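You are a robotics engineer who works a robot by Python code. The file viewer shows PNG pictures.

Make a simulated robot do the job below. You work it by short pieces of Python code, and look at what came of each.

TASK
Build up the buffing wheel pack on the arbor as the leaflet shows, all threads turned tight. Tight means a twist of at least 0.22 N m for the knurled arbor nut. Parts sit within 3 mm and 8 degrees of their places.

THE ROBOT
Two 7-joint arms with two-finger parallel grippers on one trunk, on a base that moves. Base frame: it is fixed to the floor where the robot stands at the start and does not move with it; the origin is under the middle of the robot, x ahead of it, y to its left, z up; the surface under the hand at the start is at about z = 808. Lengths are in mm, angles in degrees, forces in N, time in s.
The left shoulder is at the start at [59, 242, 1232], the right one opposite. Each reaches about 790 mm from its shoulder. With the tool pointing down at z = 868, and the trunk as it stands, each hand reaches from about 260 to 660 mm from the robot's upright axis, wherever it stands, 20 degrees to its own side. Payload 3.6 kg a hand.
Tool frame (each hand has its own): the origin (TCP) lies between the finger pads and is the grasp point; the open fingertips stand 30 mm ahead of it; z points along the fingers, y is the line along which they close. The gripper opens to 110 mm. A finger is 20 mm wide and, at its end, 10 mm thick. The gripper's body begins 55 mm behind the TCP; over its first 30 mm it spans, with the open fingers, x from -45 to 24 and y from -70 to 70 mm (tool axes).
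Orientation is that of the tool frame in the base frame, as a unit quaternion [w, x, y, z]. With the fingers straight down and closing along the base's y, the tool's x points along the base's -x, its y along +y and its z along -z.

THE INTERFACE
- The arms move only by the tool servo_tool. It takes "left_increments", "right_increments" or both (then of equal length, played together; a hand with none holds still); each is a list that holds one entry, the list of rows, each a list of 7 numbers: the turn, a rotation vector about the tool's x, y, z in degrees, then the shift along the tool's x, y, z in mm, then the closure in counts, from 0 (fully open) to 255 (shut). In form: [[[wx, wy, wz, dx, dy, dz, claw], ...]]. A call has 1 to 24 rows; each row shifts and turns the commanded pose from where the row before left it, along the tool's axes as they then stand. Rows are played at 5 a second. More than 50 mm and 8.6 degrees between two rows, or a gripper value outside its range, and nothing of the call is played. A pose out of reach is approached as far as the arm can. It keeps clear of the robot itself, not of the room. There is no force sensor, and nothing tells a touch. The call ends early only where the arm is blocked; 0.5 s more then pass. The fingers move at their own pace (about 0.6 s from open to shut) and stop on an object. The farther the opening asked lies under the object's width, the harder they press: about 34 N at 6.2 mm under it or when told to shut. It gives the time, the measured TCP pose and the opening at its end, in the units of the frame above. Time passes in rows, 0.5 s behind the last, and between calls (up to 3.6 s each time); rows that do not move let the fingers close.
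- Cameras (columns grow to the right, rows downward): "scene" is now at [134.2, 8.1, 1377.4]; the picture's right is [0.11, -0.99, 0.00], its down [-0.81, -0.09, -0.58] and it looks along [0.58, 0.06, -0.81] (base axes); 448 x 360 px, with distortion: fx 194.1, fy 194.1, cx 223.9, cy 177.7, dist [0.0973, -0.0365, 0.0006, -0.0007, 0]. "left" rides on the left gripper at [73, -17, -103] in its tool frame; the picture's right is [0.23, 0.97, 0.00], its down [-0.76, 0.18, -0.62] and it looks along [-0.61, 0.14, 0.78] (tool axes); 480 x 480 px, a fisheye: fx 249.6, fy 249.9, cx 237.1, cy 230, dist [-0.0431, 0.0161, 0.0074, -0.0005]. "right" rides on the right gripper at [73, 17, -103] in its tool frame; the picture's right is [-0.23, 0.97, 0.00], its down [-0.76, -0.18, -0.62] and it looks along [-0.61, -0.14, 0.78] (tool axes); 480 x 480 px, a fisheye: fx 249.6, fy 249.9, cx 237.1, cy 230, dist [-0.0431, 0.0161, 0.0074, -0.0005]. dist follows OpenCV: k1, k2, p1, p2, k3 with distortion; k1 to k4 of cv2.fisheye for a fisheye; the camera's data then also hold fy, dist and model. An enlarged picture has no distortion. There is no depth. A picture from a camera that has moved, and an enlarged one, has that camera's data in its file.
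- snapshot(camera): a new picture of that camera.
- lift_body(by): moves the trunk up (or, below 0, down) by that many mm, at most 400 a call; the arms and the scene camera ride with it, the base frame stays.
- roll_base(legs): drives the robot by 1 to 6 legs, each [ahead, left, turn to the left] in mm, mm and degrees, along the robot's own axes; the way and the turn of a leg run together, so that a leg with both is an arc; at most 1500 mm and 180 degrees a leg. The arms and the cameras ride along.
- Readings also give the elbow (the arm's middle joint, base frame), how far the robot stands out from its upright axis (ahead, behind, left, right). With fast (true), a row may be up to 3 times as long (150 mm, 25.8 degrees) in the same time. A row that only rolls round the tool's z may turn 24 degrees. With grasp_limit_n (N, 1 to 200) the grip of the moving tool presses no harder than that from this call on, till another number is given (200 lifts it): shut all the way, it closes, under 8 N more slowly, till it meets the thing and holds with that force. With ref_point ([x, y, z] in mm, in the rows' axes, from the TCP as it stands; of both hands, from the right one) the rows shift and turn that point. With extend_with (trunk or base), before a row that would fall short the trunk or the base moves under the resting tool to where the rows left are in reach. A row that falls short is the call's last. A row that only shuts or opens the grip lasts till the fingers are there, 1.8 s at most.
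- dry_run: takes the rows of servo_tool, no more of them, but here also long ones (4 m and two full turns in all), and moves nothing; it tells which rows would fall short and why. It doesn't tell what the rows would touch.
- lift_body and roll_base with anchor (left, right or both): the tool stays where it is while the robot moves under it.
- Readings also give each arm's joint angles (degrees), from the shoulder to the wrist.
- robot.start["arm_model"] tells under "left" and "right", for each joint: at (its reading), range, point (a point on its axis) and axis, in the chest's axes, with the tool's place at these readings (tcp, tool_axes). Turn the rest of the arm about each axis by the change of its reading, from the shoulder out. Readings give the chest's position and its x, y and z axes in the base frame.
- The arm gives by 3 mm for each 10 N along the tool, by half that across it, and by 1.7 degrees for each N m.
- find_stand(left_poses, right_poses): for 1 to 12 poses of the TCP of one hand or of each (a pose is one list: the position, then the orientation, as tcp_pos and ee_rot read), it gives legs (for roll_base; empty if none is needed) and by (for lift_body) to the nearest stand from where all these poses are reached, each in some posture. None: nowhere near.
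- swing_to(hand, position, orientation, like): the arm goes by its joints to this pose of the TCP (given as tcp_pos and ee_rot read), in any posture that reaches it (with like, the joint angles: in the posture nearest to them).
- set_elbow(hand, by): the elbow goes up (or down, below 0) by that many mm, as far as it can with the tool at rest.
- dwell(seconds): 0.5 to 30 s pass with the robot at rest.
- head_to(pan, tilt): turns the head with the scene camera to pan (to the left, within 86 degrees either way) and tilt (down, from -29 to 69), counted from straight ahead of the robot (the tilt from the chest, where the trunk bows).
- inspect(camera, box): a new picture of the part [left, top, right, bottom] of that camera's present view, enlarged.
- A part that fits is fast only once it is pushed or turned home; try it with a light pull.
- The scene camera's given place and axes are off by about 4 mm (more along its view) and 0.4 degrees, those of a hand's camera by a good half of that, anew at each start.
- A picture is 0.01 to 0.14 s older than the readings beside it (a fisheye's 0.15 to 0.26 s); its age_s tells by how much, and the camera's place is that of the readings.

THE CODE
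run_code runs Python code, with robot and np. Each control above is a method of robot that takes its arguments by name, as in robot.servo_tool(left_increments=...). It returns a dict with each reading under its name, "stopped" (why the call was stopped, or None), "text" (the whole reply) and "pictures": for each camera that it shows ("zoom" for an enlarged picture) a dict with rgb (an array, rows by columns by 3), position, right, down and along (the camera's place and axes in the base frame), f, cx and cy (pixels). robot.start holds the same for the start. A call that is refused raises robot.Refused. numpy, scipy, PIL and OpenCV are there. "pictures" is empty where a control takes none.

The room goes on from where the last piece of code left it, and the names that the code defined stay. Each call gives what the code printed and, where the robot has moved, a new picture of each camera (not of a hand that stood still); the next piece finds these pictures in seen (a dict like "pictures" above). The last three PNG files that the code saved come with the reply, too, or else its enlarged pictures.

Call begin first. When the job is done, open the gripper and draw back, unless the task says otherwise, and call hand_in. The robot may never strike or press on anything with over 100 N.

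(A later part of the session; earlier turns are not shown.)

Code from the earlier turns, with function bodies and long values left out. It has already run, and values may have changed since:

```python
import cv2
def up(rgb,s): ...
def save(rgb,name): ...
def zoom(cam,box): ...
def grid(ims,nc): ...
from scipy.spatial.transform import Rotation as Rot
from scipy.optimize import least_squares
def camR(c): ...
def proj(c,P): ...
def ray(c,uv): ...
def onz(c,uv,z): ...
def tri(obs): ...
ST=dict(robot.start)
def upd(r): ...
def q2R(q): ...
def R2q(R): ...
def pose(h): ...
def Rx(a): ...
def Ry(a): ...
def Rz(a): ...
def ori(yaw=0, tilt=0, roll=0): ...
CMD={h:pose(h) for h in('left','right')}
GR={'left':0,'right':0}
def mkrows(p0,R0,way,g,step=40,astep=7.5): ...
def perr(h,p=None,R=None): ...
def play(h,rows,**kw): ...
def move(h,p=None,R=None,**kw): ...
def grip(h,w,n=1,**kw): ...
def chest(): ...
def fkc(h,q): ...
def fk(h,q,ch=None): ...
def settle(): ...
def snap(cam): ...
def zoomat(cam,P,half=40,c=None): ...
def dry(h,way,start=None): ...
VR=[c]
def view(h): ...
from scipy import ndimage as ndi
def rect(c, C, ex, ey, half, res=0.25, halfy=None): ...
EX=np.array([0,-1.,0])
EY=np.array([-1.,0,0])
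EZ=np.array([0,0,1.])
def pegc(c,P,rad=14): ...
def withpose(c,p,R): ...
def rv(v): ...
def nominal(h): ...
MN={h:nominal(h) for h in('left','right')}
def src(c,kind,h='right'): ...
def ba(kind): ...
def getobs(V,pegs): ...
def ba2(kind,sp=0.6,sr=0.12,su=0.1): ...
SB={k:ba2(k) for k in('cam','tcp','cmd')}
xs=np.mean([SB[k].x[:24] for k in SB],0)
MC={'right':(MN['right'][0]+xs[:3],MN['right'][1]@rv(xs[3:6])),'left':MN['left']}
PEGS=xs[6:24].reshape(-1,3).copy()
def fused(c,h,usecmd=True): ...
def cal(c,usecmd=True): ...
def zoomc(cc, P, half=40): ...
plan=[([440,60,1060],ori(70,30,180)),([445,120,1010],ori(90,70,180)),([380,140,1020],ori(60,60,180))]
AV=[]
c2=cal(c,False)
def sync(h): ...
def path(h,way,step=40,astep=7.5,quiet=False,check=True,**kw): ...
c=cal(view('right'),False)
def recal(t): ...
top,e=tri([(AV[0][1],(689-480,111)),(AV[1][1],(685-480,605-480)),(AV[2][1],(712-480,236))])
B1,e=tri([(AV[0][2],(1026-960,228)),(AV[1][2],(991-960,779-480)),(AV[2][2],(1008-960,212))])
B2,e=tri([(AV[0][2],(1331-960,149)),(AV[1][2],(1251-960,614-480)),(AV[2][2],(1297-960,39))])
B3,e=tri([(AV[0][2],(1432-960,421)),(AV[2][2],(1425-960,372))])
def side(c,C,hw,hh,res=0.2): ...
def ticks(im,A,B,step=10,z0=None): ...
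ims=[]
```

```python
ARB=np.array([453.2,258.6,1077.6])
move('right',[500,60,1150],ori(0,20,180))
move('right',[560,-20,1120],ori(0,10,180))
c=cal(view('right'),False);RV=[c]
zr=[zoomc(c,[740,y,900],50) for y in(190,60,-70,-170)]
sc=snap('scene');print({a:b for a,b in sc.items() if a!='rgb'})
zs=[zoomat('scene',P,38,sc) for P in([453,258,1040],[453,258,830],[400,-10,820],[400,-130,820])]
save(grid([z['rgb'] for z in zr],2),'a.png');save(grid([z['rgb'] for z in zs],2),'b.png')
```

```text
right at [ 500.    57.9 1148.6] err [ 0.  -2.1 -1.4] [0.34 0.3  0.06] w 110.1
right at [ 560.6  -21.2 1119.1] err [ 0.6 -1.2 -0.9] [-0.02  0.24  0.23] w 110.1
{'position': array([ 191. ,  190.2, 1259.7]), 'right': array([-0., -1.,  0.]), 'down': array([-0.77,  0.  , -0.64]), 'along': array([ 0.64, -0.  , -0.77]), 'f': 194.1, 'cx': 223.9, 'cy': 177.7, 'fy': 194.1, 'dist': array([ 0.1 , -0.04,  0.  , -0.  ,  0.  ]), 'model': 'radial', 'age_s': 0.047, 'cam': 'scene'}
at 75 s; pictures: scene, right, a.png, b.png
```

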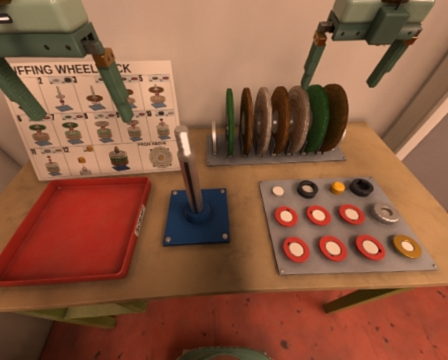

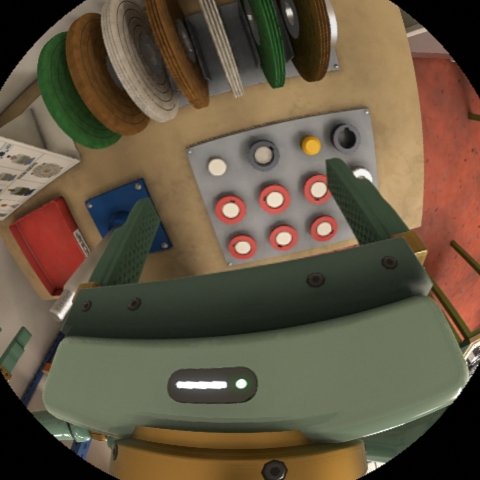

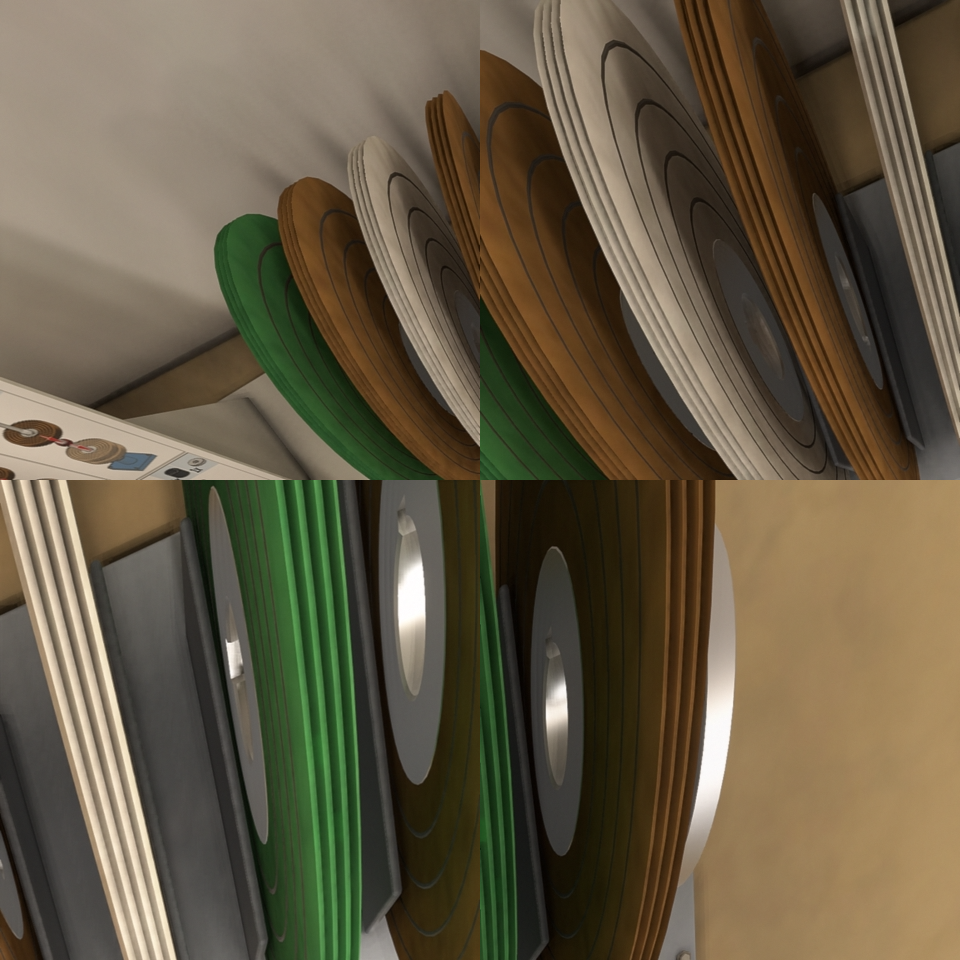

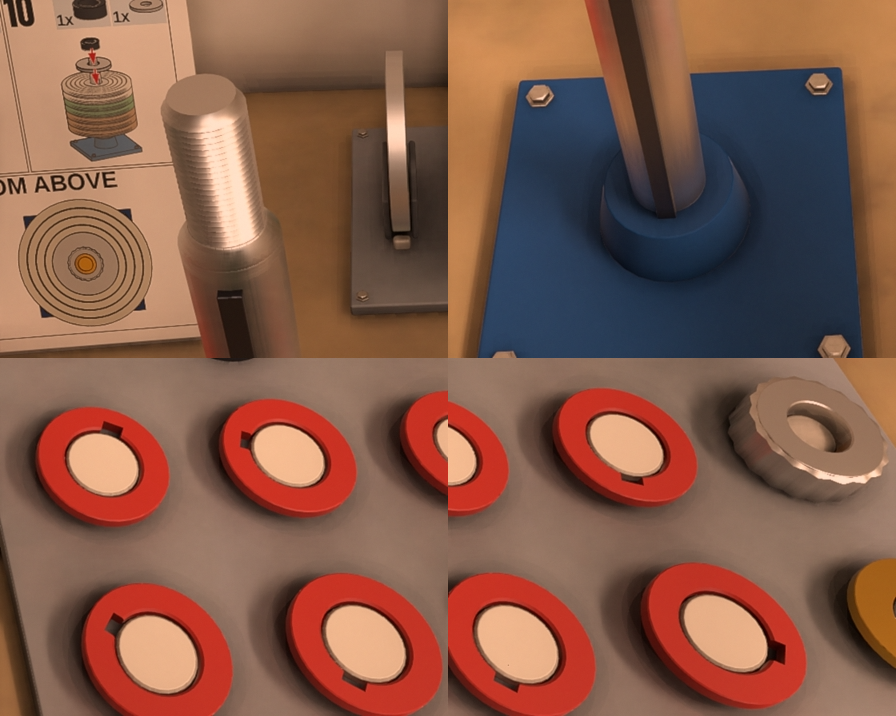

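```python
def locate(c,pts,uvs,sp=1.0,sr=0.15,su=0.15):
    def f(x):
        d=withpose(c,c['position']+x[:3],rv(x[3:])@camR(c));return np.r_[((proj(d,pts)-uvs)/su).ravel(),x[:3]/sp,x[3:]/sr]
    s=least_squares(f,np.zeros(6));return withpose(c,c['position']+s.x[:3],rv(s.x[3:])@camR(c)),s
def locpegs(c,idx=range(6),**kw):
    o=[(j,pegc(c,PEGS[j])) for j in idx];o=[(j,a[0]) for j,a in o if a is not None]
    if len(o)==0: print('no pegs');return c
    d,s=locate(c,PEGS[[j for j,a in o]],np.array([a for j,a in o]),**kw);print('loc',len(o),s.x);return d
path('right',[([440,-150,1050],ori(60,30,180)),([410,-270,920],ori(85,70,180))]);print(ST['right_joint angles'],ST['right_elbow'])
c=locpegs(cal(view('right'),False))
PARTS={'col1':[527,-46,825],'cap':[531,-128,825],'col2':[534,-194,825],'nut':[450,-213,825],'wash':[368,-217,820],'r3':list(PEGS[2]),'peg':[521,36,818]}
LV={k:zoomc(c,P,42) for k,P in PARTS.items()};LV['c']=c
LV['fl']=zoomc(c,[745,-170,860],45)
save(grid([LV[k]['rgb'] for k in['col1','cap','col2','nut','r3','fl']],3),'a.png')
```

```text
right at [ 409.9 -270.2  919.3] err [-0.1 -0.2 -0.7] [ 0.45 -0.24  0.09] w 110.1
[99.1, 87.1, -110.8, 75.6, -49.1, 107.8, -149.4] [141.4, -361.6, 1095.9]
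loc 6 [-0.58  0.2  -0.18  0.01  0.04 -0.04]
at 79 s; pictures: scene, right, a.png
```

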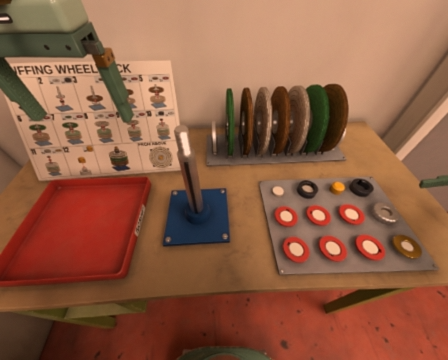

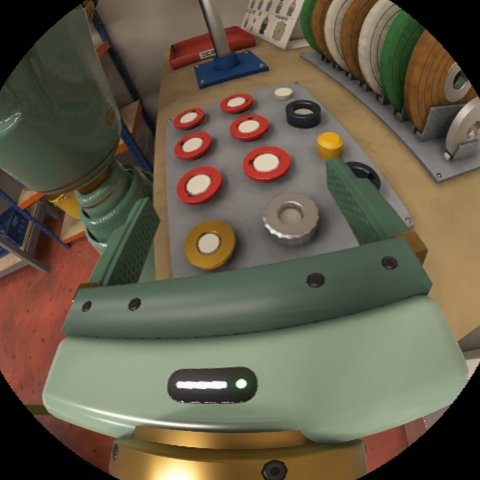

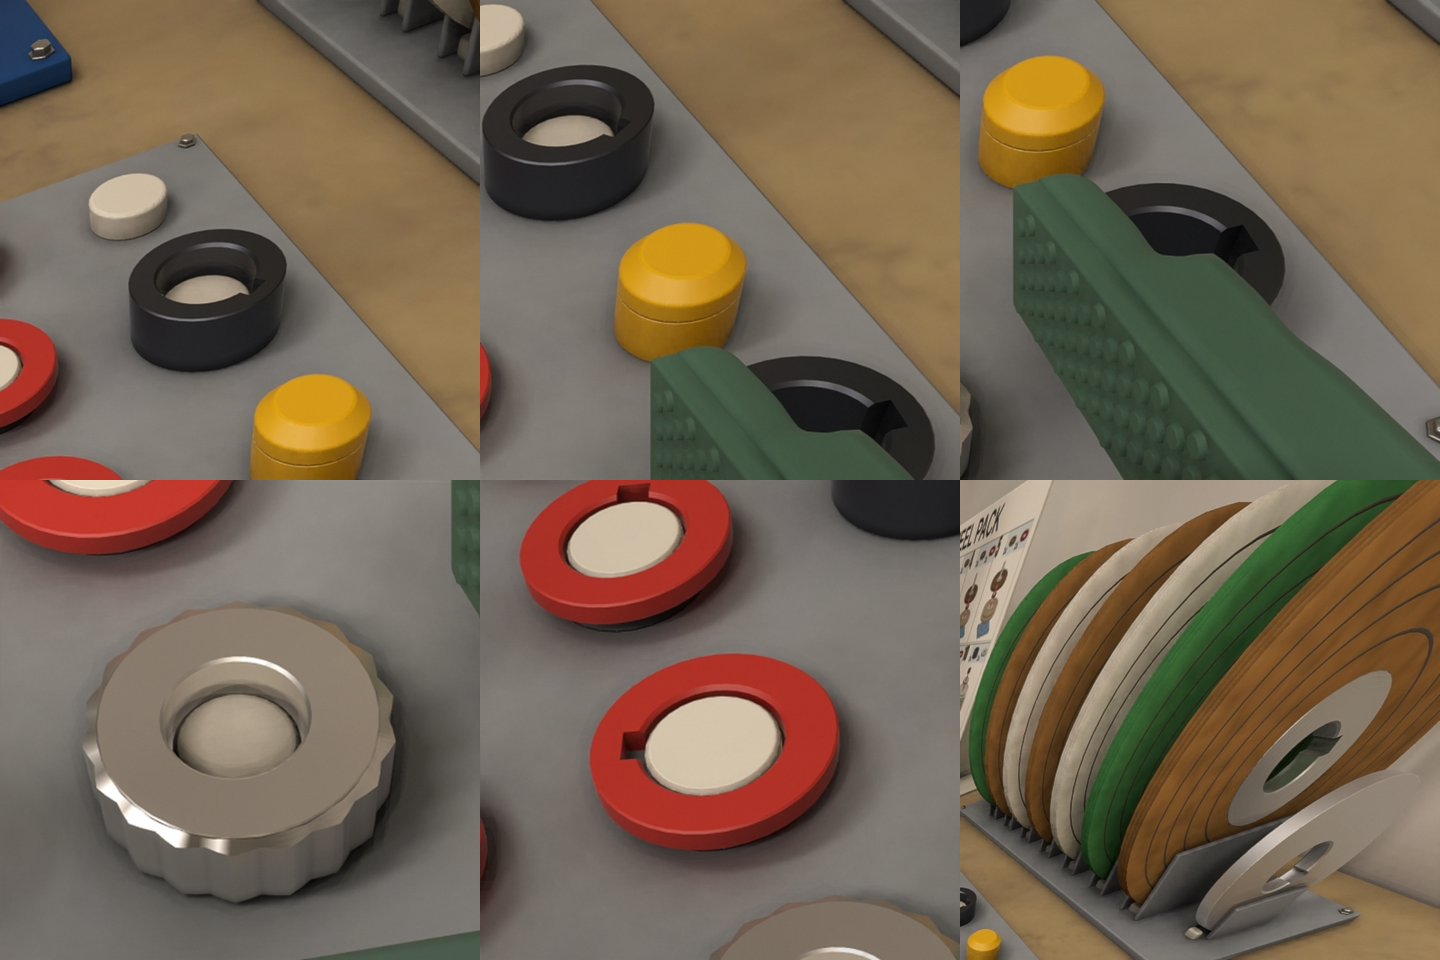

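```python
path('right',[([430,-200,980],ori(80,40,180)),([440,-170,960],ori(90,0,180))])
c=locpegs(cal(view('right'),False));OV={'c':c}
for k in['col1','cap','col2','nut','wash','peg']: OV[k]=zoomc(c,PARTS[k],42)
for j in range(6): OV[j]=zoomc(c,PEGS[j],42)
ims=[ticks(*rect(OV[j],PEGS[j],EX,EY,35,0.2)) for j in range(6)]
ims+=[ticks(*rect(OV[k],[*PARTS[k][:2],z],EX,EY,35,0.2)) for k,z in[('col1',832),('cap',835),('col2',832),('nut',830),('wash',821),('peg',821)]]
save(grid(ims,4),'a.png')
```

```text
right at [ 441.  -171.3  958.4] err [ 1.  -1.3 -1.6] [ 0.    0.   -0.16] w 110.1
loc 4 [-1.18  0.4   0.07  0.06  0.06 -0.  ]
Traceback (most recent call last):
  File "code22", line 4, in <module>
    for k in['col1','cap','col2','nut','wash','peg']: OV[k]=zoomc(c,PARTS[k],42)
                                                            ~~~~~^^^^^^^^^^^^^^^
  File "code17", line 12, in zoomc
    z=zoomat(cc['cam'],P,half,cc);return withpose(z,cc['position'],camR(cc))
  File "code10", line 12, in zoomat
    z=robot.inspect(camera=cam,box=[float(x) for x in b])['pictures']['zoom'];z['cam']=cam
      ~~~~~~~~~~~~~^^^^^^^^^^^^^^^^^^^^^^^^^^^^^^^^^^^^^^
Refused: -26.117992207839393 is not a number from 0 to 480
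at 83 s; pictures: scene, right, 175_zoom.png, 176_zoom.png, 177_zoom.png
```

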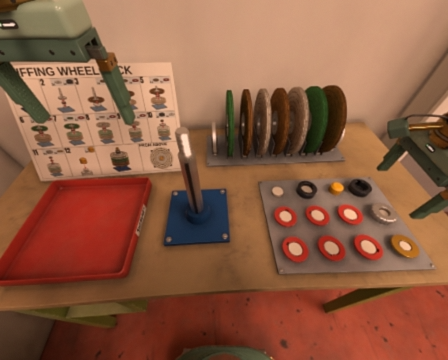

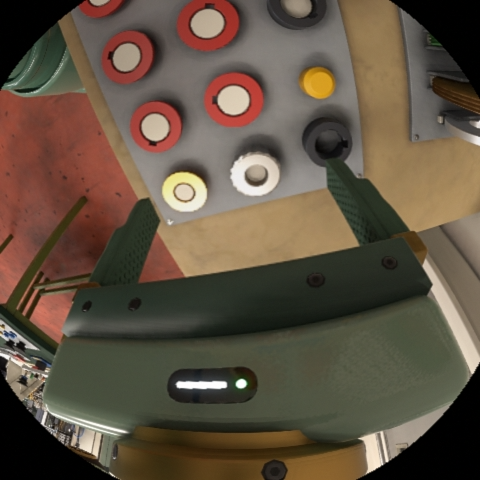

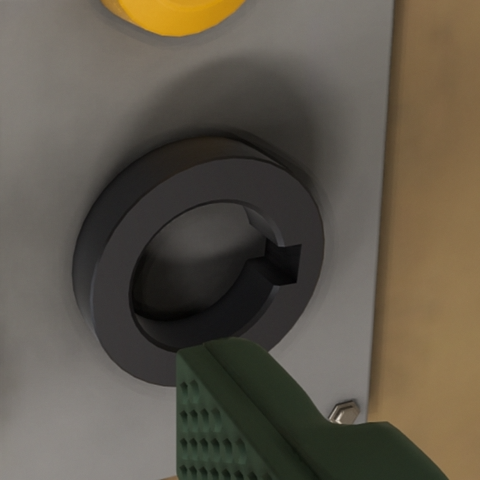

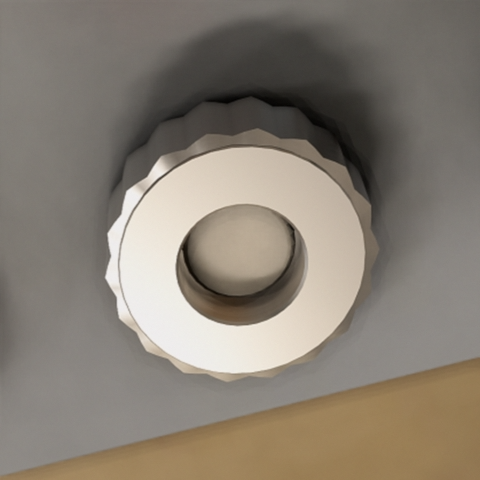

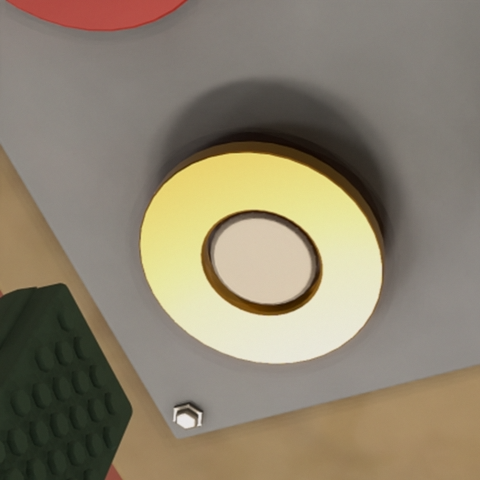

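```python
for j in (2,5): OV[j]=zoomc(c,PEGS[j],42)
move('right',[440,-60,990],ori(90,10,180))
c=locpegs(cal(view('right'),False));OV['c2']=c
for k in['col1','peg']: OV[k]=zoomc(c,PARTS[k],42)
for j in (0,1,3,4): OV[j]=zoomc(c,PEGS[j],42)
ims=[ticks(*rect(OV[j],PEGS[j],EX,EY,35,0.2)) for j in range(6)]
ims+=[ticks(*rect(OV[k],[*PARTS[k][:2],z],EX,EY,35,0.2)) for k,z in[('col1',832),('cap',835),('col2',832),('nut',830),('wash',821),('peg',821)]]
save(grid(ims,4),'a.png')
```

```text
right at [439.8 -60.3 989.4] err [-0.2 -0.3 -0.6] [-0.01  0.24  0.02] w 110.1
loc 6 [ 0.04 -0.58 -0.41 -0.04 -0.06  0.02]
at 84 s; pictures: scene, right, a.png
```

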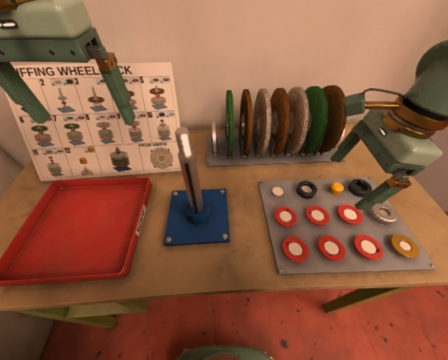

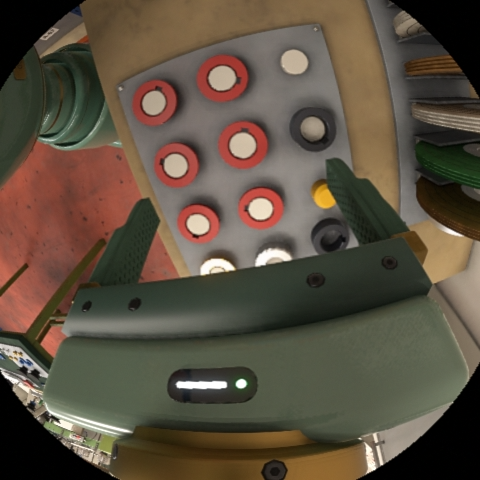

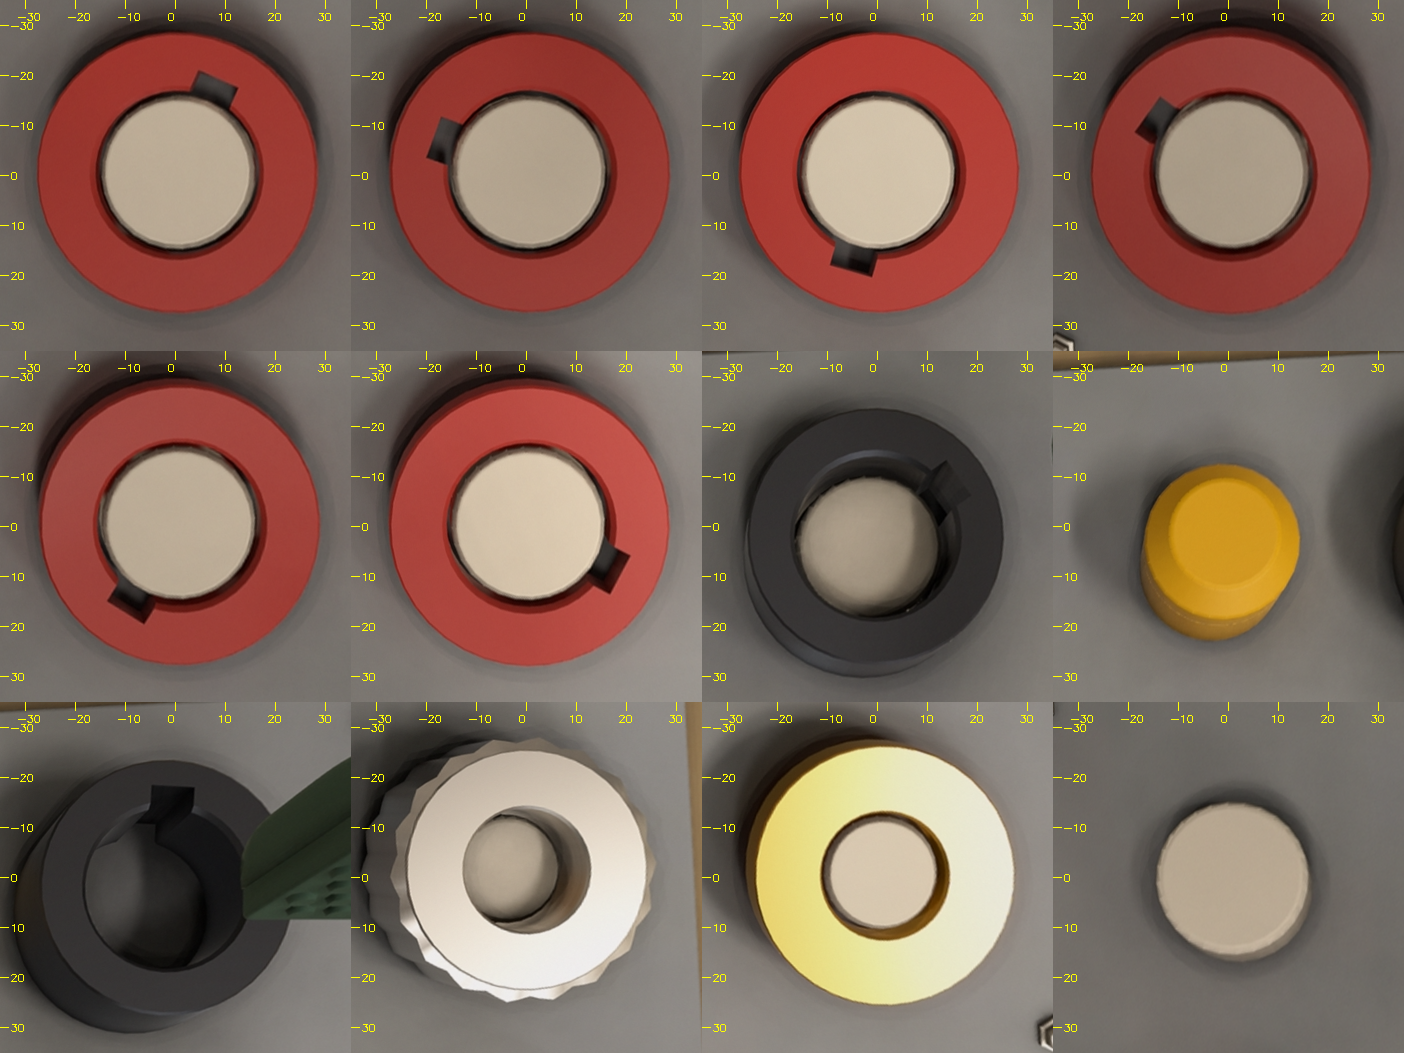

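```python
c=OV['c2']
for j in (0,1,3,4):
    a=pegc(c,PEGS[j])[0];b=pegc(OV[j],PEGS[j])[0]
    print(proj(c,c['position']+ray(OV[j],b)[0]*100)[0]-a)
sc=snap('scene')
for j in (0,3):
    z=zoomat('scene',PEGS[j],38,sc)
    a=pegc(sc,PEGS[j]);b=pegc(z,PEGS[j])
    if a is not None and b is not None: print('scene',proj(sc,sc['position']+ray(z,b[0])[0]*100)[0]-a[0])
```

```text
[0.48 0.31]
[0.52 0.46]
[0.39 0.25]
[0.57 0.51]
scene [0.31 0.31]
scene [0.32 0.27]
at 84 s; pictures: 193_zoom.png, 194_zoom.png
```

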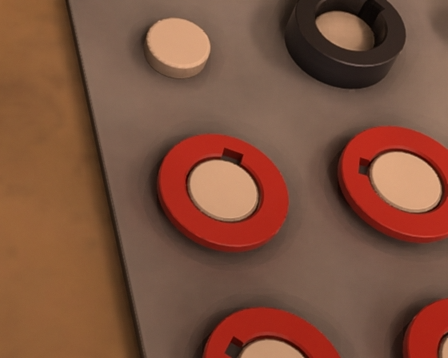

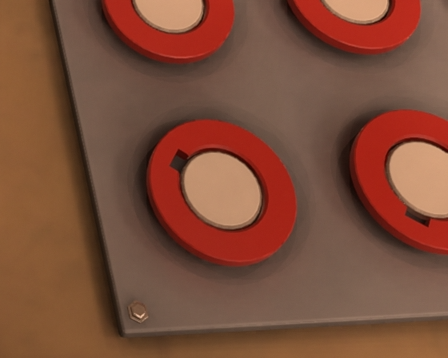

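```python
_proj,_ray=proj,ray
def proj(c,P): return _proj(c,P)-0.5
def ray(c,uv): return _ray(c,np.array(uv,float)+0.5)
OBS=getobs(VR,PEGS)
SB={k:ba2(k) for k in('cam','tcp')}
xs=np.mean([SB[k].x[:24] for k in SB],0)
MC['right']=(MN['right'][0]+xs[:3],MN['right'][1]@rv(xs[3:6]))
PEGS=xs[6:24].reshape(-1,3).copy();PEGS[:,2]=PEGS[:,2].mean();print(PEGS)
def repose(z,c): return withpose(z,c['position'],camR(c))
c=locpegs(cal(LV['c'],False));LV={k:repose(z,c) for k,z in LV.items()}
c1=locpegs(cal(OV['c'],False));c2=locpegs(cal(OV['c2'],False))
OV={k:repose(z,c2 if k in('c2','col1','peg',0,1,3,4) else c1) for k,z in OV.items()}
AV=[recal(t) for t in AV]
top,e=tri([(AV[0][1],(689-480,111)),(AV[1][1],(685-480,605-480)),(AV[2][1],(712-480,236))]);print('top',top,e)
def circ(C,r,n=90,ex=(1,0,0),ey=(0,1,0)):
    a=np.linspace(0,2*np.pi,n);return np.array(C,float)+r*np.cos(a)[:,None]*np.array(ex)+r*np.sin(a)[:,None]*np.array(ey)
def draw(c,curves,im=None,col=(0,255,255),dots=True):
    im=(c['rgb'] if im is None else im).copy()
    for P in curves:
        uv=proj(c,P)
        if dots:
            for u,v in uv:
                if abs(u)<5000 and abs(v)<5000: cv2.circle(im,(int(round(u*16)),int(round(v*16))),10,col,-1,cv2.LINE_AA,4)
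        else: cv2.polylines(im,[np.round(uv*16).astype(np.int32)],False,col,1,cv2.LINE_AA,4)
    return im
def cedges(c,C,r,win=2.5,ex=(1,0,0),ey=(0,1,0),angs=None,sign=0,chan=None):
    ex=np.array(ex,float);ey=np.array(ey,float)
    angs=np.radians(np.arange(0,360,4) if angs is None else angs);rr=np.arange(r-win,r+win+1e-6,0.1)
    D=np.cos(angs)[:,None]*ex+np.sin(angs)[:,None]*ey
    P=np.array(C,float)+D[:,None,:]*rr[None,:,None]
    uv=proj(c,P.reshape(-1,3)).astype(np.float32).reshape(len(angs),len(rr),2)
    I=cv2.remap(c['rgb'].astype(np.float32),uv[...,0],uv[...,1],cv2.INTER_LINEAR)
    if chan is not None: I=(I@np.array(chan,np.float32))[...,None]
    G=ndi.gaussian_filter1d(I,1.5,axis=1,order=1)
    G=np.linalg.norm(G,axis=2) if sign==0 else sign*G.sum(2)
    k=np.argmax(G[:,2:-2],1)+2
    return np.array(C,float)+D*rr[k][:,None],G[np.arange(len(k)),k]
def cfit(c,C,r,win=2.5,ex=(1,0,0),ey=(0,1,0),fixr=False,it=2,**kw):
    C=np.array(C,float);ex=np.array(ex,float);ey=np.array(ey,float)
    for i in range(it):
        P,g=cedges(c,C,r,win,ex,ey,**kw);x=(P-C)@ex;y=(P-C)@ey
        f=lambda t:np.hypot(x-t[0],y-t[1])-(r if fixr else t[2])
        s=least_squares(f,[0,0,r],loss='soft_l1',f_scale=0.3);s=least_squares(f,s.x,loss='cauchy',f_scale=0.15)
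        C=C+s.x[0]*ex+s.x[1]*ey
        if not fixr: r=s.x[2]
        win=max(0.8,win/2)
    return C,r,np.mean(np.abs(s.fun)<0.3)
for j in range(6): print(j,cfit(OV[j],PEGS[j],28,chan=(1,-1,0),sign=-1))
G={'col1':([525,-45.5,832],25.5),'cap':([529.5,-128,835],11),'col2':([532,-192,832],25.5),'nut':([451.5,-213,830],24),'wash':([368,-218,821],26),'peg':([521,35,821],15)}
for k,(C,r) in G.items(): print(k,cfit(OV[k],C,r,1.5))
print(tri([(LV['col1'],(208,277)),(OV['col1'],proj(OV['col1'],[525,-45.5,832])[0])]))
print(tri([(LV['cap'],(687-480,251)),(OV['cap'],proj(OV['cap'],[529.5,-128,835])[0])]))
print(tri([(LV['nut'],(238,238)),(OV['nut'],proj(OV['nut'],[451.5,-213,830])[0])]))
ims=[ticks(*side(LV[k],[*C[:2],825],35,30,0.15),z0=825) for k,C in[('col1',G['col1'][0]),('cap',G['cap'][0]),('col2',G['col2'][0]),('nut',G['nut'][0]),('r3',PEGS[2]),('peg',G['peg'][0])]]
save(grid(ims,3),'a.png')
```

```text
cam cost 45.81482775086199 px 0.04778609060066194 [-0.8   0.06  0.44  0.15 -0.22  0.29] D rms [0.42 0.43 0.47 0.07 0.05 0.05]
[[ 438.24   31.92  821.75]
 [ 442.34  -49.59  821.82]
 [ 446.43 -131.33  821.92]
 [ 355.58   27.73  821.78]
 [ 359.77  -53.84  822.16]
 [ 363.94 -135.46  822.25]]
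tcp cost 50.66208589160033 px 0.05117815942357588 [-0.65  0.45 -0.12  0.18 -0.23  0.31] D rms [0.41 0.41 0.39 0.07 0.05 0.09]
[[ 438.49   31.9   820.8 ]
 [ 442.49  -49.96  820.89]
 [ 446.49 -132.03  821.06]
 [ 355.48   27.82  820.73]
 [ 359.58  -54.12  821.17]
 [ 363.66 -136.06  821.31]]
[[ 438.36   31.91  821.47]
 [ 442.41  -49.78  821.47]
 [ 446.46 -131.68  821.47]
 [ 355.53   27.78  821.47]
 [ 359.68  -53.98  821.47]
 [ 363.8  -135.76  821.47]]
loc 6 [-0.09  0.34  0.18  0.01 -0.1   0.07]
loc 4 [-0.75  0.42  0.64  0.08  0.03  0.15]
loc 6 [ 0.08  0.13  0.15  0.04 -0.05  0.17]
top [ 453.62  258.48 1078.24] [1.14 0.81 0.54]
0 (array([438.66,  32.1 , 821.47]), np.float64(28.079924656093986), np.float64(1.0))
1 (array([442.73, -49.89, 821.47]), np.float64(28.023370409284826), np.float64(1.0))
2 (array([ 446.75, -131.47,  821.47]), np.float64(27.98833298134812), np.float64(1.0))
3 (array([355.56,  27.92, 821.47]), np.float64(28.070905627669884), np.float64(0.9888888888888889))
4 (array([359.67, -54.17, 821.47]), np.float64(28.05450148733348), np.float64(1.0))
5 (array([ 363.65, -135.68,  821.47]), np.float64(28.047120395306255), np.float64(1.0))
col1 (array([524.87, -45.27, 832.  ]), np.float64(25.596881473777646), np.float64(0.8222222222222222))
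cap (array([ 529.72, -126.96,  835.  ]), np.float64(10.754958357728677), np.float64(0.8))
col2 (array([ 531.54, -192.4 ,  832.  ]), np.float64(25.242347579092772), np.float64(0.8))
nut (array([ 450.93, -212.49,  830.  ]), np.float64(23.76498543407393), np.float64(0.8666666666666667))
wash (array([ 367.8 , -217.65,  821.  ]), np.float64(25.71314606506266), np.float64(1.0))
peg (array([520.92,  35.68, 821.  ]), np.float64(15.160348171879583), np.float64(0.9888888888888889))
(array([526.39, -46.25, 826.82]), array([0.1, 0.1]))
(array([ 530.21, -128.26,  833.26]), array([0.15, 0.15]))
(array([ 451.5 , -213.84,  828.32]), array([0.05, 0.05]))
at 84 s; pictures: a.png
```

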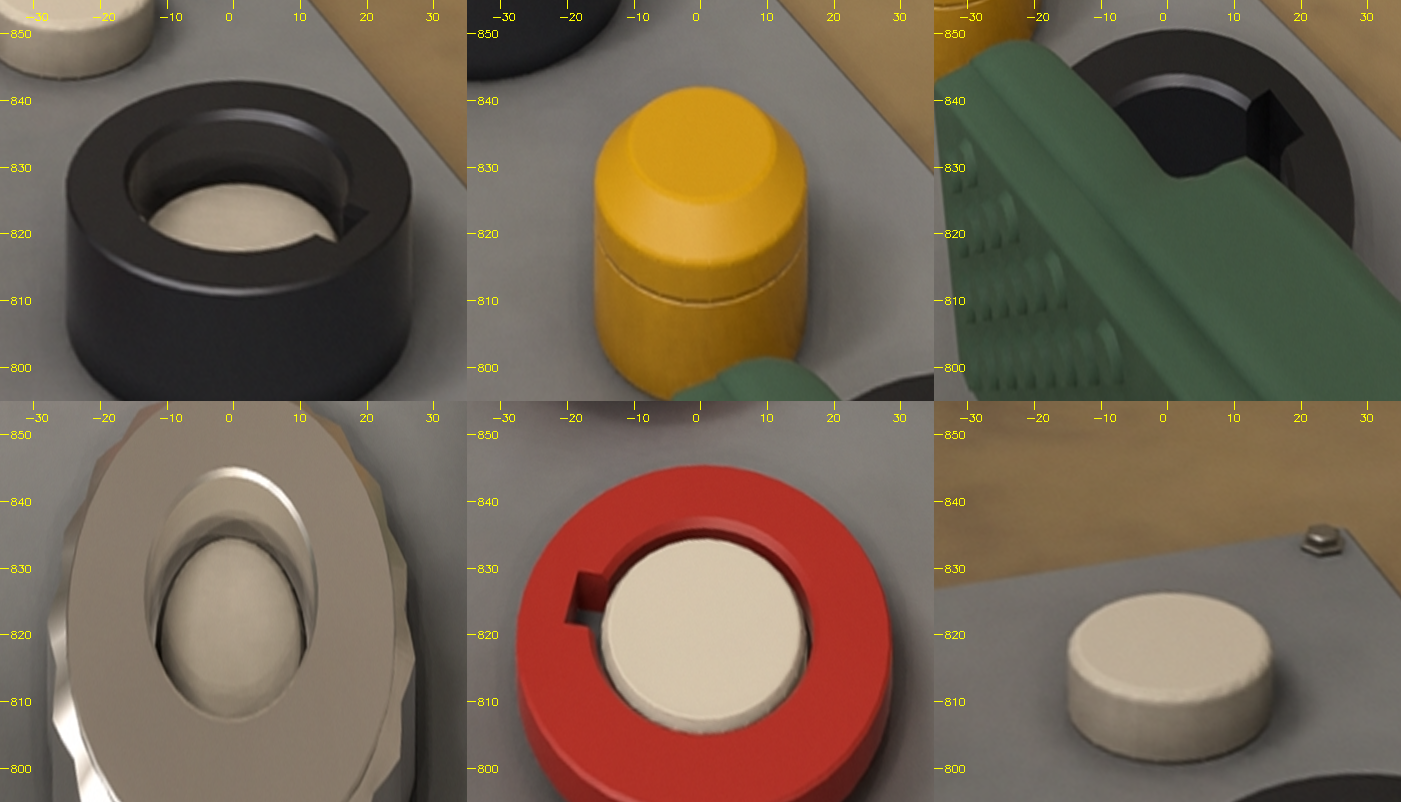

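```python
def cfit2(views,C,r,win=2.0,n=(0,0,1),it=3):
    # views: list of (cam, kwargs); horizontal circle, free centre (3) and radius
    C=np.array(C,float)
    for i in range(it):
        U=[(c,proj(c,cedges(c,C,r,win,**kw)[0])) for c,kw in views]
        def f(t):
            return np.concatenate([np.linalg.norm(onz(c,uv,t[2])[:,:2]-t[:2],axis=1)-t[3] for c,uv in U])
        s=least_squares(f,[*C,r],loss='soft_l1',f_scale=0.3);s=least_squares(f,s.x,loss='cauchy',f_scale=0.15)
        C=s.x[:3];r=s.x[3];win=max(0.8,win*0.6)
    return C,round(r,2),np.mean(np.abs(s.fun)<0.3)
far=np.arange(-10,190,4);near=np.arange(215,325,3)
red=dict(chan=(1,-1,0),sign=-1)
print('sp top',cfit2([(LV['r3'],dict(angs=far,**red)),(OV[2],dict(angs=np.arange(-20,160,4),**red))],PEGS[2],28))
for zb in(814,815,816,817): print(zb,cfit(LV['r3'],[446.7,-131.5,zb],28,angs=near,fixr=True,**red))
print('col1',cfit2([(LV['col1'],dict(angs=far)),(OV['col1'],{})],[526.4,-46.2,827],26))
print('col2',cfit2([(LV['col2'],dict(angs=np.arange(-20,110,3))),(OV['col2'],{})],[533,-195,827],26))
print('nut',cfit2([(LV['nut'],{}),(OV['nut'],{})],[451.5,-213.8,828.3],24,1.2))
print('wash',cfit2([(LV['wash'],dict(angs=far)),(OV['wash'],{})],[367.8,-217.6,821],25.7))
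print('peg',cfit2([(LV['peg'],dict(angs=far)),(OV['peg'],{})],[521,35.7,818],15.2))
for zb in(806,807,808,809): print(zb,cfit(LV['col1'],[526.4,-46.2,zb],26,angs=near-15,fixr=True),cfit(LV['peg'],[521.4,35.7,zb],15.3,angs=near-15,fixr=True))
save(grid([ticks(*side(LV['r3'],[446.7,-131.5,815],35,30,0.15),z0=815),ticks(*side(LV['wash'],[367.8,-217.6,815],35,30,0.15),z0=815),LV['wash']['rgb']],3),'a.png')
```

```text
sp top (array([ 446.86, -131.34,  821.98]), np.float64(27.88), np.float64(1.0))
814 (array([ 447.39, -128.85,  814.  ]), 28, np.float64(1.0))
815 (array([ 447.26, -129.74,  815.  ]), 28, np.float64(1.0))
816 (array([ 447.12, -130.6 ,  816.  ]), 28, np.float64(1.0))
817 (array([ 447.  , -131.48,  817.  ]), 28, np.float64(1.0))
col1 (array([525.76, -45.8 , 828.21]), np.float64(25.94), np.float64(0.85))
col2 (array([ 532.73, -193.9 ,  828.31]), np.float64(25.63), np.float64(0.8582089552238806))
nut (array([ 450.93, -213.3 ,  828.38]), np.float64(23.98), np.float64(0.8111111111111111))
wash (array([ 368.03, -217.34,  821.62]), np.float64(25.67), np.float64(0.9714285714285714))
peg (array([521.62,  36.17, 817.82]), np.float64(15.32), np.float64(0.8642857142857143))
806 (array([527.24, -42.93, 806.  ]), 26, np.float64(0.7297297297297297)) (array([521.63,  36.95, 806.  ]), 15.3, np.float64(0.40540540540540543))
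807 (array([526.74, -43.13, 807.  ]), 26, np.float64(0.972972972972973)) (array([522.25,  38.29, 807.  ]), 15.3, np.float64(0.8648648648648649))
808 (array([526.19, -44.29, 808.  ]), 26, np.float64(0.9459459459459459)) (array([522.81,  37.17, 808.  ]), 15.3, np.float64(0.6756756756756757))
809 (array([525.74, -45.52, 809.  ]), 26, np.float64(0.918918918918919)) (array([522.29,  35.44, 809.  ]), 15.3, np.float64(0.6486486486486487))
at 84 s; pictures: a.png
```

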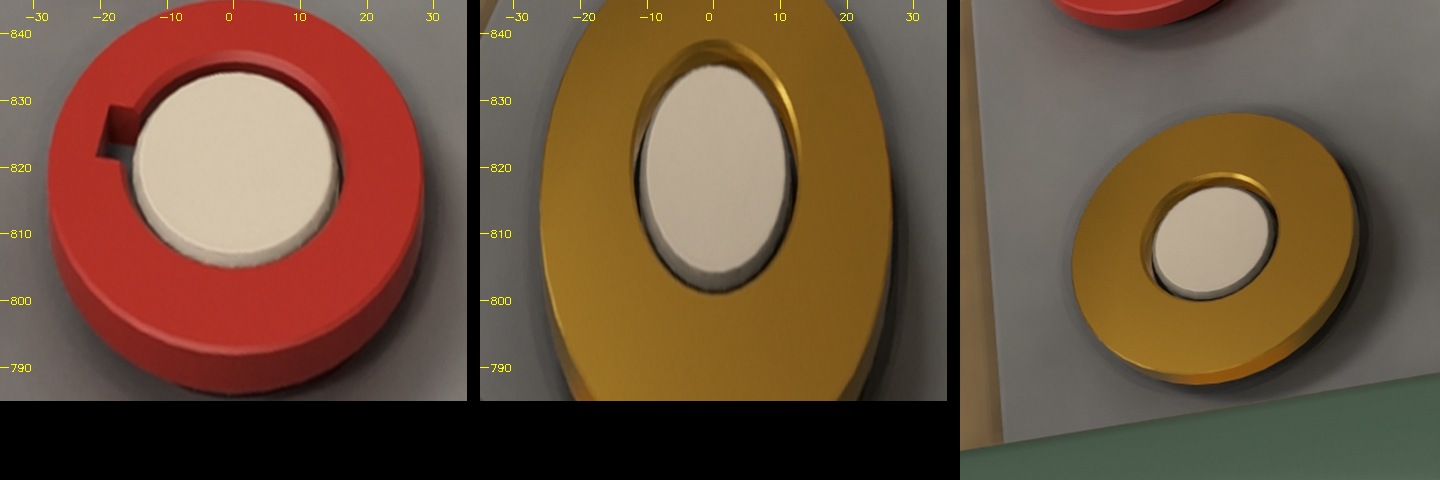

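```python
path('right',[([445,20,1030],ori(90,40,180)),([453,150,1020],ori(90,55,180))]);c=cal(view('right'),False);print(ST['right_joint angles'],ST['right_elbow'])
p,R=fused(c,'right',False)
sc=snap('scene');z=zoomat('scene',p+R@np.array([20,0,-70]),85,sc)
def tool(p,R,P): return p+np.atleast_2d(P)@R.T
def seg(a,b,n=20): return np.linspace(a,b,n)
def boxw(lo,hi):
    L=[]
    for ax in range(3):
        o=[i for i in range(3) if i!=ax]
        for u in(lo,hi):
            for v in(lo,hi):
                a=np.zeros(3);b=np.zeros(3);a[ax]=lo[ax];b[ax]=hi[ax];a[o[0]]=b[o[0]]=u[o[0]];a[o[1]]=b[o[1]]=v[o[1]];L.append(seg(a,b,6))
    return L
cur=[tool(p,R,s) for s in boxw([-10,55,0],[10,65,30])+boxw([-10,-65,0],[10,-55,30])+boxw([-45,-70,-85],[24,70,-55])]
cur+=[c['position']+s@camR(c).T for s in boxw([-21,-21,-23],[21,21,0])]
a=draw(z,cur,dots=False)
b=draw(c,[tool(p,R,s) for s in boxw([-10,55,0],[10,65,30])+boxw([-10,-65,0],[10,-55,30])],dots=False)
save(grid([up(a,2),up(z['rgb'],2)],2),'a.png');save(up(b[100:330,50:450],3),'b.png')
AV.append((c,zoomc(c,[453,258,1035],60),zoomc(c,[453,258,850],60)))
```

```text
right at [ 452.4  149.9 1019.9] err [-0.6 -0.1 -0.1] [-0.09  0.04 -0.07] w 110.1
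[94.5, 47.8, -77.3, 118.5, -84.1, 55.3, -41.8] [326.4, -265.3, 1087.3]
at 87 s; pictures: scene, right, a.png, b.png
```

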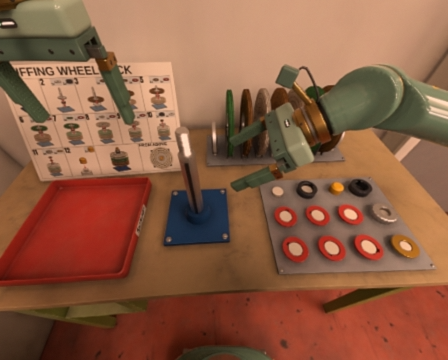

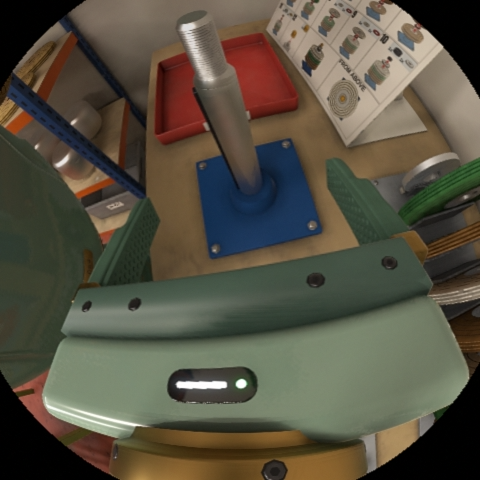

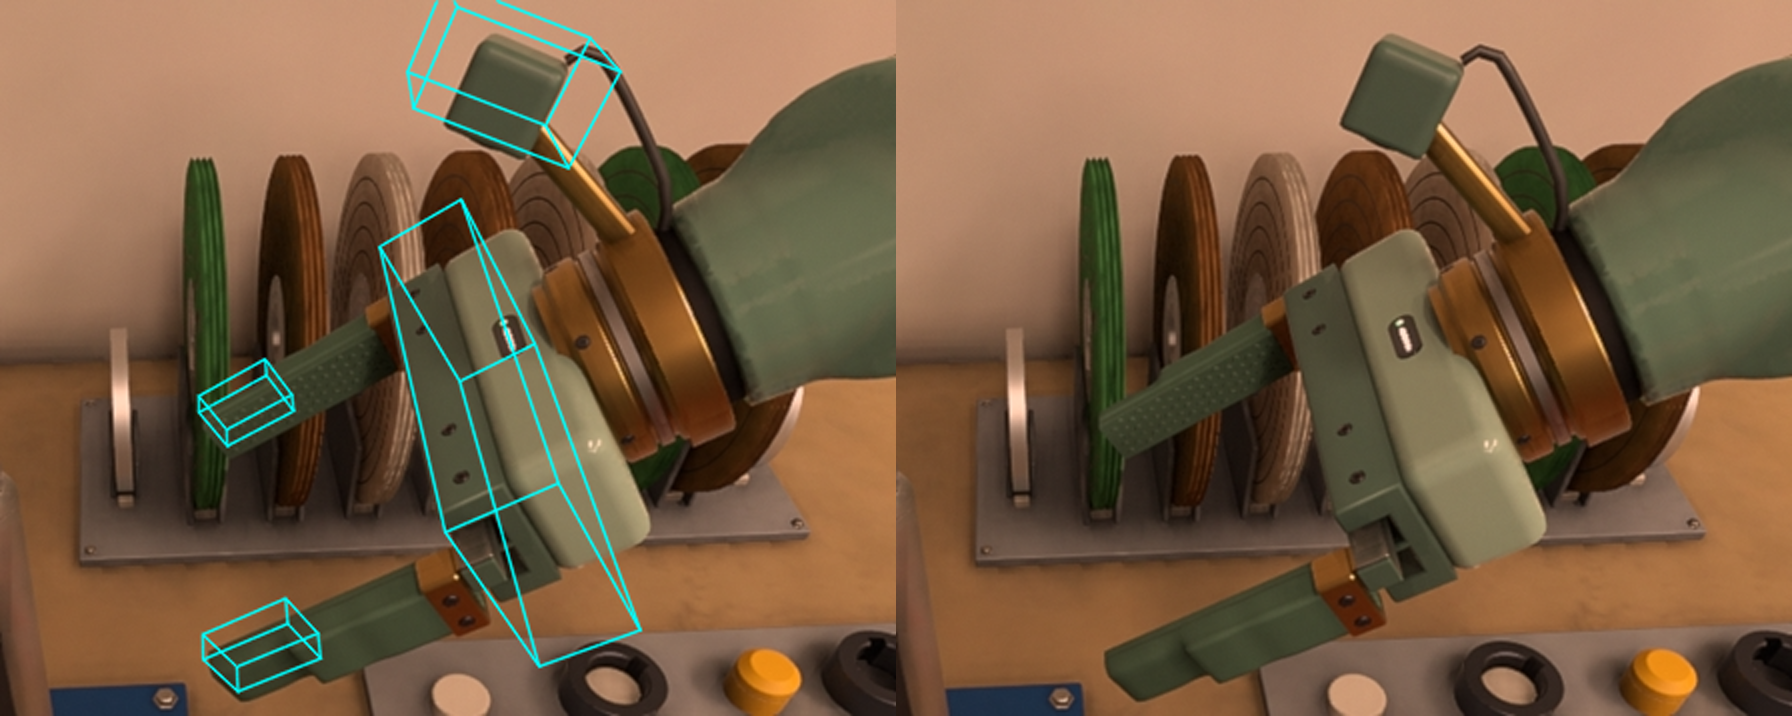

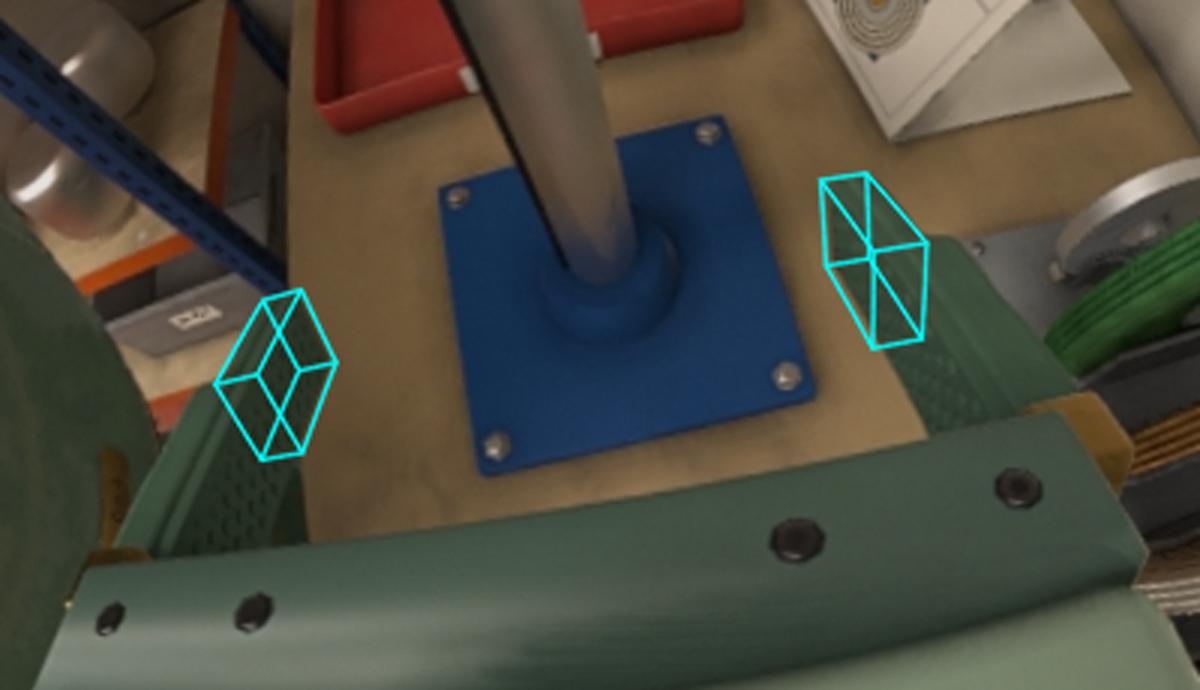

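```python
ARB=np.array([453.5,258.5,1078.0])
sc=snap('scene')
zs=[zoomat('scene',P,37,sc) for P in([453,258,1010],[453,258,880])]
lc=snap('left');zl=zoomat('left',[453,258,1010],45,lc)
ims=[ticks(*side(zs[0],[ARB[0],ARB[1],1010],30,35,0.12),z0=1010),ticks(*side(zs[1],[ARB[0],ARB[1],880],30,35,0.12),z0=880),ticks(*side(AV[3][1],[ARB[0],ARB[1],1020],30,35,0.12),z0=1020)]
save(grid(ims,3),'a.png')
def prof(c,z,hh=4):
    im,A,B=side(c,[ARB[0],ARB[1],z],30,hh,0.05);I=im.astype(float).mean(0);g=np.linalg.norm(ndi.gaussian_filter1d(I,3,axis=0,order=1),axis=1)
    from scipy.signal import find_peaks
    k,_=find_peaks(g,height=g.max()*0.2,distance=10);d=ARB-c['position']
    return round(np.degrees(np.arctan2(d[1],d[0])),1),round(np.hypot(*d[:2])),[(round(float(A[0,i]),2),round(float(g[i]),1)) for i in k]
for z in(990,980): print('scene',prof(zs[0],z))
for z in(890,870): print('scene',prof(zs[1],z))
for i,v in enumerate(AV):
    print(i,prof(v[1],1000));print(i,prof(v[2],870))
```

```text
scene (np.float64(14.5), 273, [(-16.55, 8.5), (-8.65, 4.8), (-0.55, 1.9)])
scene (np.float64(14.5), 273, [(-16.55, 7.9), (-8.65, 5.0), (-0.75, 3.8)])
scene (np.float64(14.5), 273, [(-16.7, 5.2), (-8.6, 7.1), (-0.7, 3.6), (0.15, 1.8), (15.55, 4.6)])
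scene (np.float64(14.5), 273, [(-16.65, 4.6), (-8.55, 6.0), (-0.7, 3.5), (0.1, 2.4), (15.55, 3.4)])
0 (np.float64(92.8), 211, [(-19.25, 5.5), (-15.85, 5.0), (15.85, 8.4)])
0 (np.float64(92.8), 211, [(-19.8, 4.6), (-16.55, 8.0), (15.05, 2.4)])
1 (np.float64(72.0), 192, [(-20.45, 5.7), (-18.75, 1.6), (-15.05, 4.7), (13.15, 1.9), (14.1, 1.4), (14.85, 5.9), (25.55, 6.6)])
1 (np.float64(72.0), 192, [(-19.35, 1.9), (-15.8, 7.2), (14.15, 2.0)])
2 (np.float64(97.3), 82, [(-19.3, 2.8), (-16.2, 5.8), (-15.55, 1.5), (-8.35, 3.5), (-6.35, 1.9), (-4.8, 1.4), (-2.35, 1.6), (-1.3, 2.0), (0.25, 1.6), (1.45, 1.4), (16.05, 6.2)])
2 (np.float64(97.3), 82, [(-27.75, 1.2), (-19.35, 1.9), (-16.3, 3.8), (-12.7, 0.8), (15.9, 2.7), (25.4, 2.4), (26.25, 0.8), (27.6, 2.6)])
3 (np.float64(96.2), 152, [(-20.05, 7.0), (-16.8, 6.4), (11.45, 1.4), (15.05, 7.2)])
3 (np.float64(96.2), 152, [(-20.1, 4.3), (-16.95, 6.6), (14.85, 3.5)])
at 87 s; pictures: a.png
```

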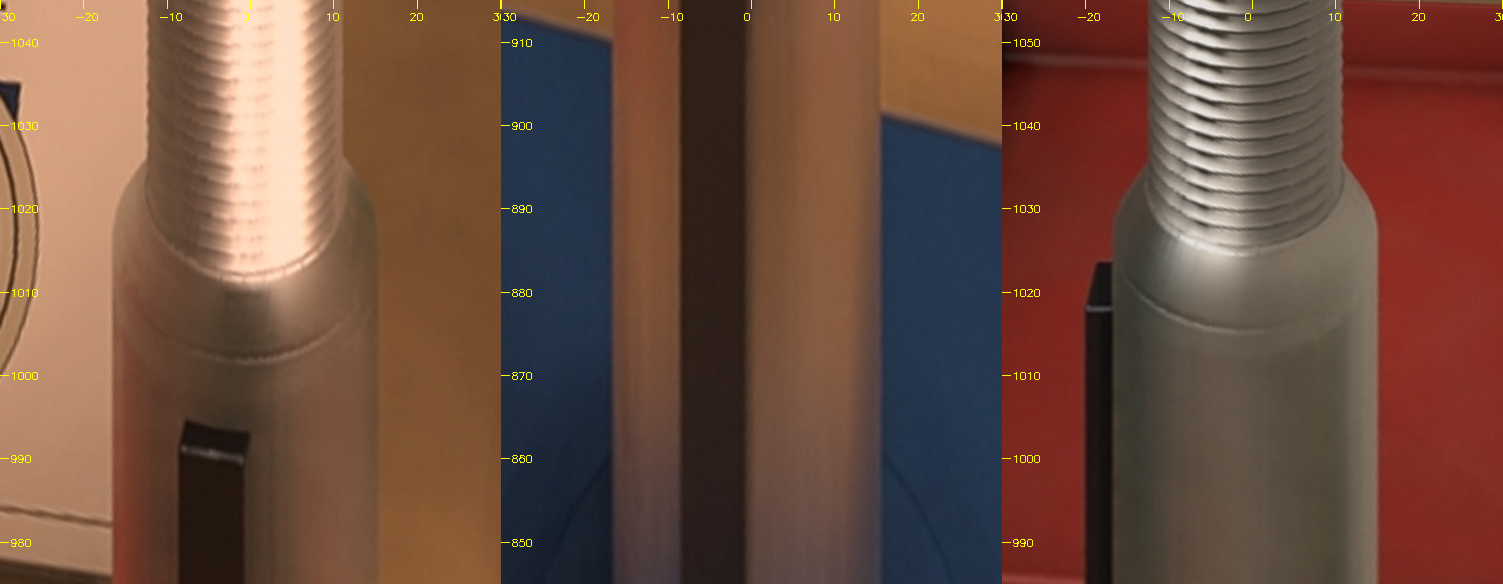

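```python
ARB=np.array([453.1,258.7,1078.0]);KEY=183.1
plan=[([500,80,1100],ori(60,40,180)),([640,150,1080],ori(10,40,180)),([640,60,1080],ori(0,40,180)),([640,-40,1080],ori(0,40,180)),([640,-130,1080],ori(0,40,180)),([620,-250,1040],ori(20,40,180))]
print(dry('right',plan))
RV=[]
for i,(p,R) in enumerate(plan):
    move('right',p,R)
    if i==0: continue
    c=cal(view('right'),False);RV.append(c);print(ST['right_joint angles'],ST['right_elbow'])
save(grid([c['rgb'] for c in RV],3),'a.png')
```

```text
every row is in reach
right at [ 500.3   79.5 1098.7] err [ 0.3 -0.5 -1.3] [ 0.19  0.32 -0.24] w 110.1
right at [ 640.3  148.9 1078.9] err [ 0.3 -1.1 -1.1] [ 0.24 -0.12  0.09] w 110.1
[119.0, 19.7, -93.7, 88.2, -134.3, 85.7, 38.3] [386.7, -128.7, 1202.4]
right at [ 639.6   59.5 1078.9] err [-0.4 -0.5 -1.1] [ 0.24 -0.24  0.33] w 110.1
[122.0, 31.0, -95.5, 95.2, -136.3, 90.1, 40.9] [366.7, -186.6, 1201.1]
right at [ 640.4  -39.3 1079. ] err [ 0.4  0.7 -1. ] [0.1  0.01 0.4 ] w 110.1
[121.5, 45.6, -94.9, 99.1, -133.5, 86.3, 31.7] [325.2, -256.5, 1184.6]
right at [ 641.2 -130.5 1078.5] err [ 1.2 -0.5 -1.5] [0.1  0.01 0.4 ] w 110.1
[120.6, 56.6, -93.7, 97.2, -129.0, 82.4, 19.9] [285.5, -299.2, 1167.7]
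right at [ 620.3 -250.  1039.9] err [ 0.3  0.  -0.1] [ 0.11 -0.02  0.26] w 110.1
[112.7, 71.1, -89.4, 85.9, -103.3, 71.3, -25.4] [223.1, -338.4, 1132.8]
at 97 s; pictures: scene, right, a.png
```

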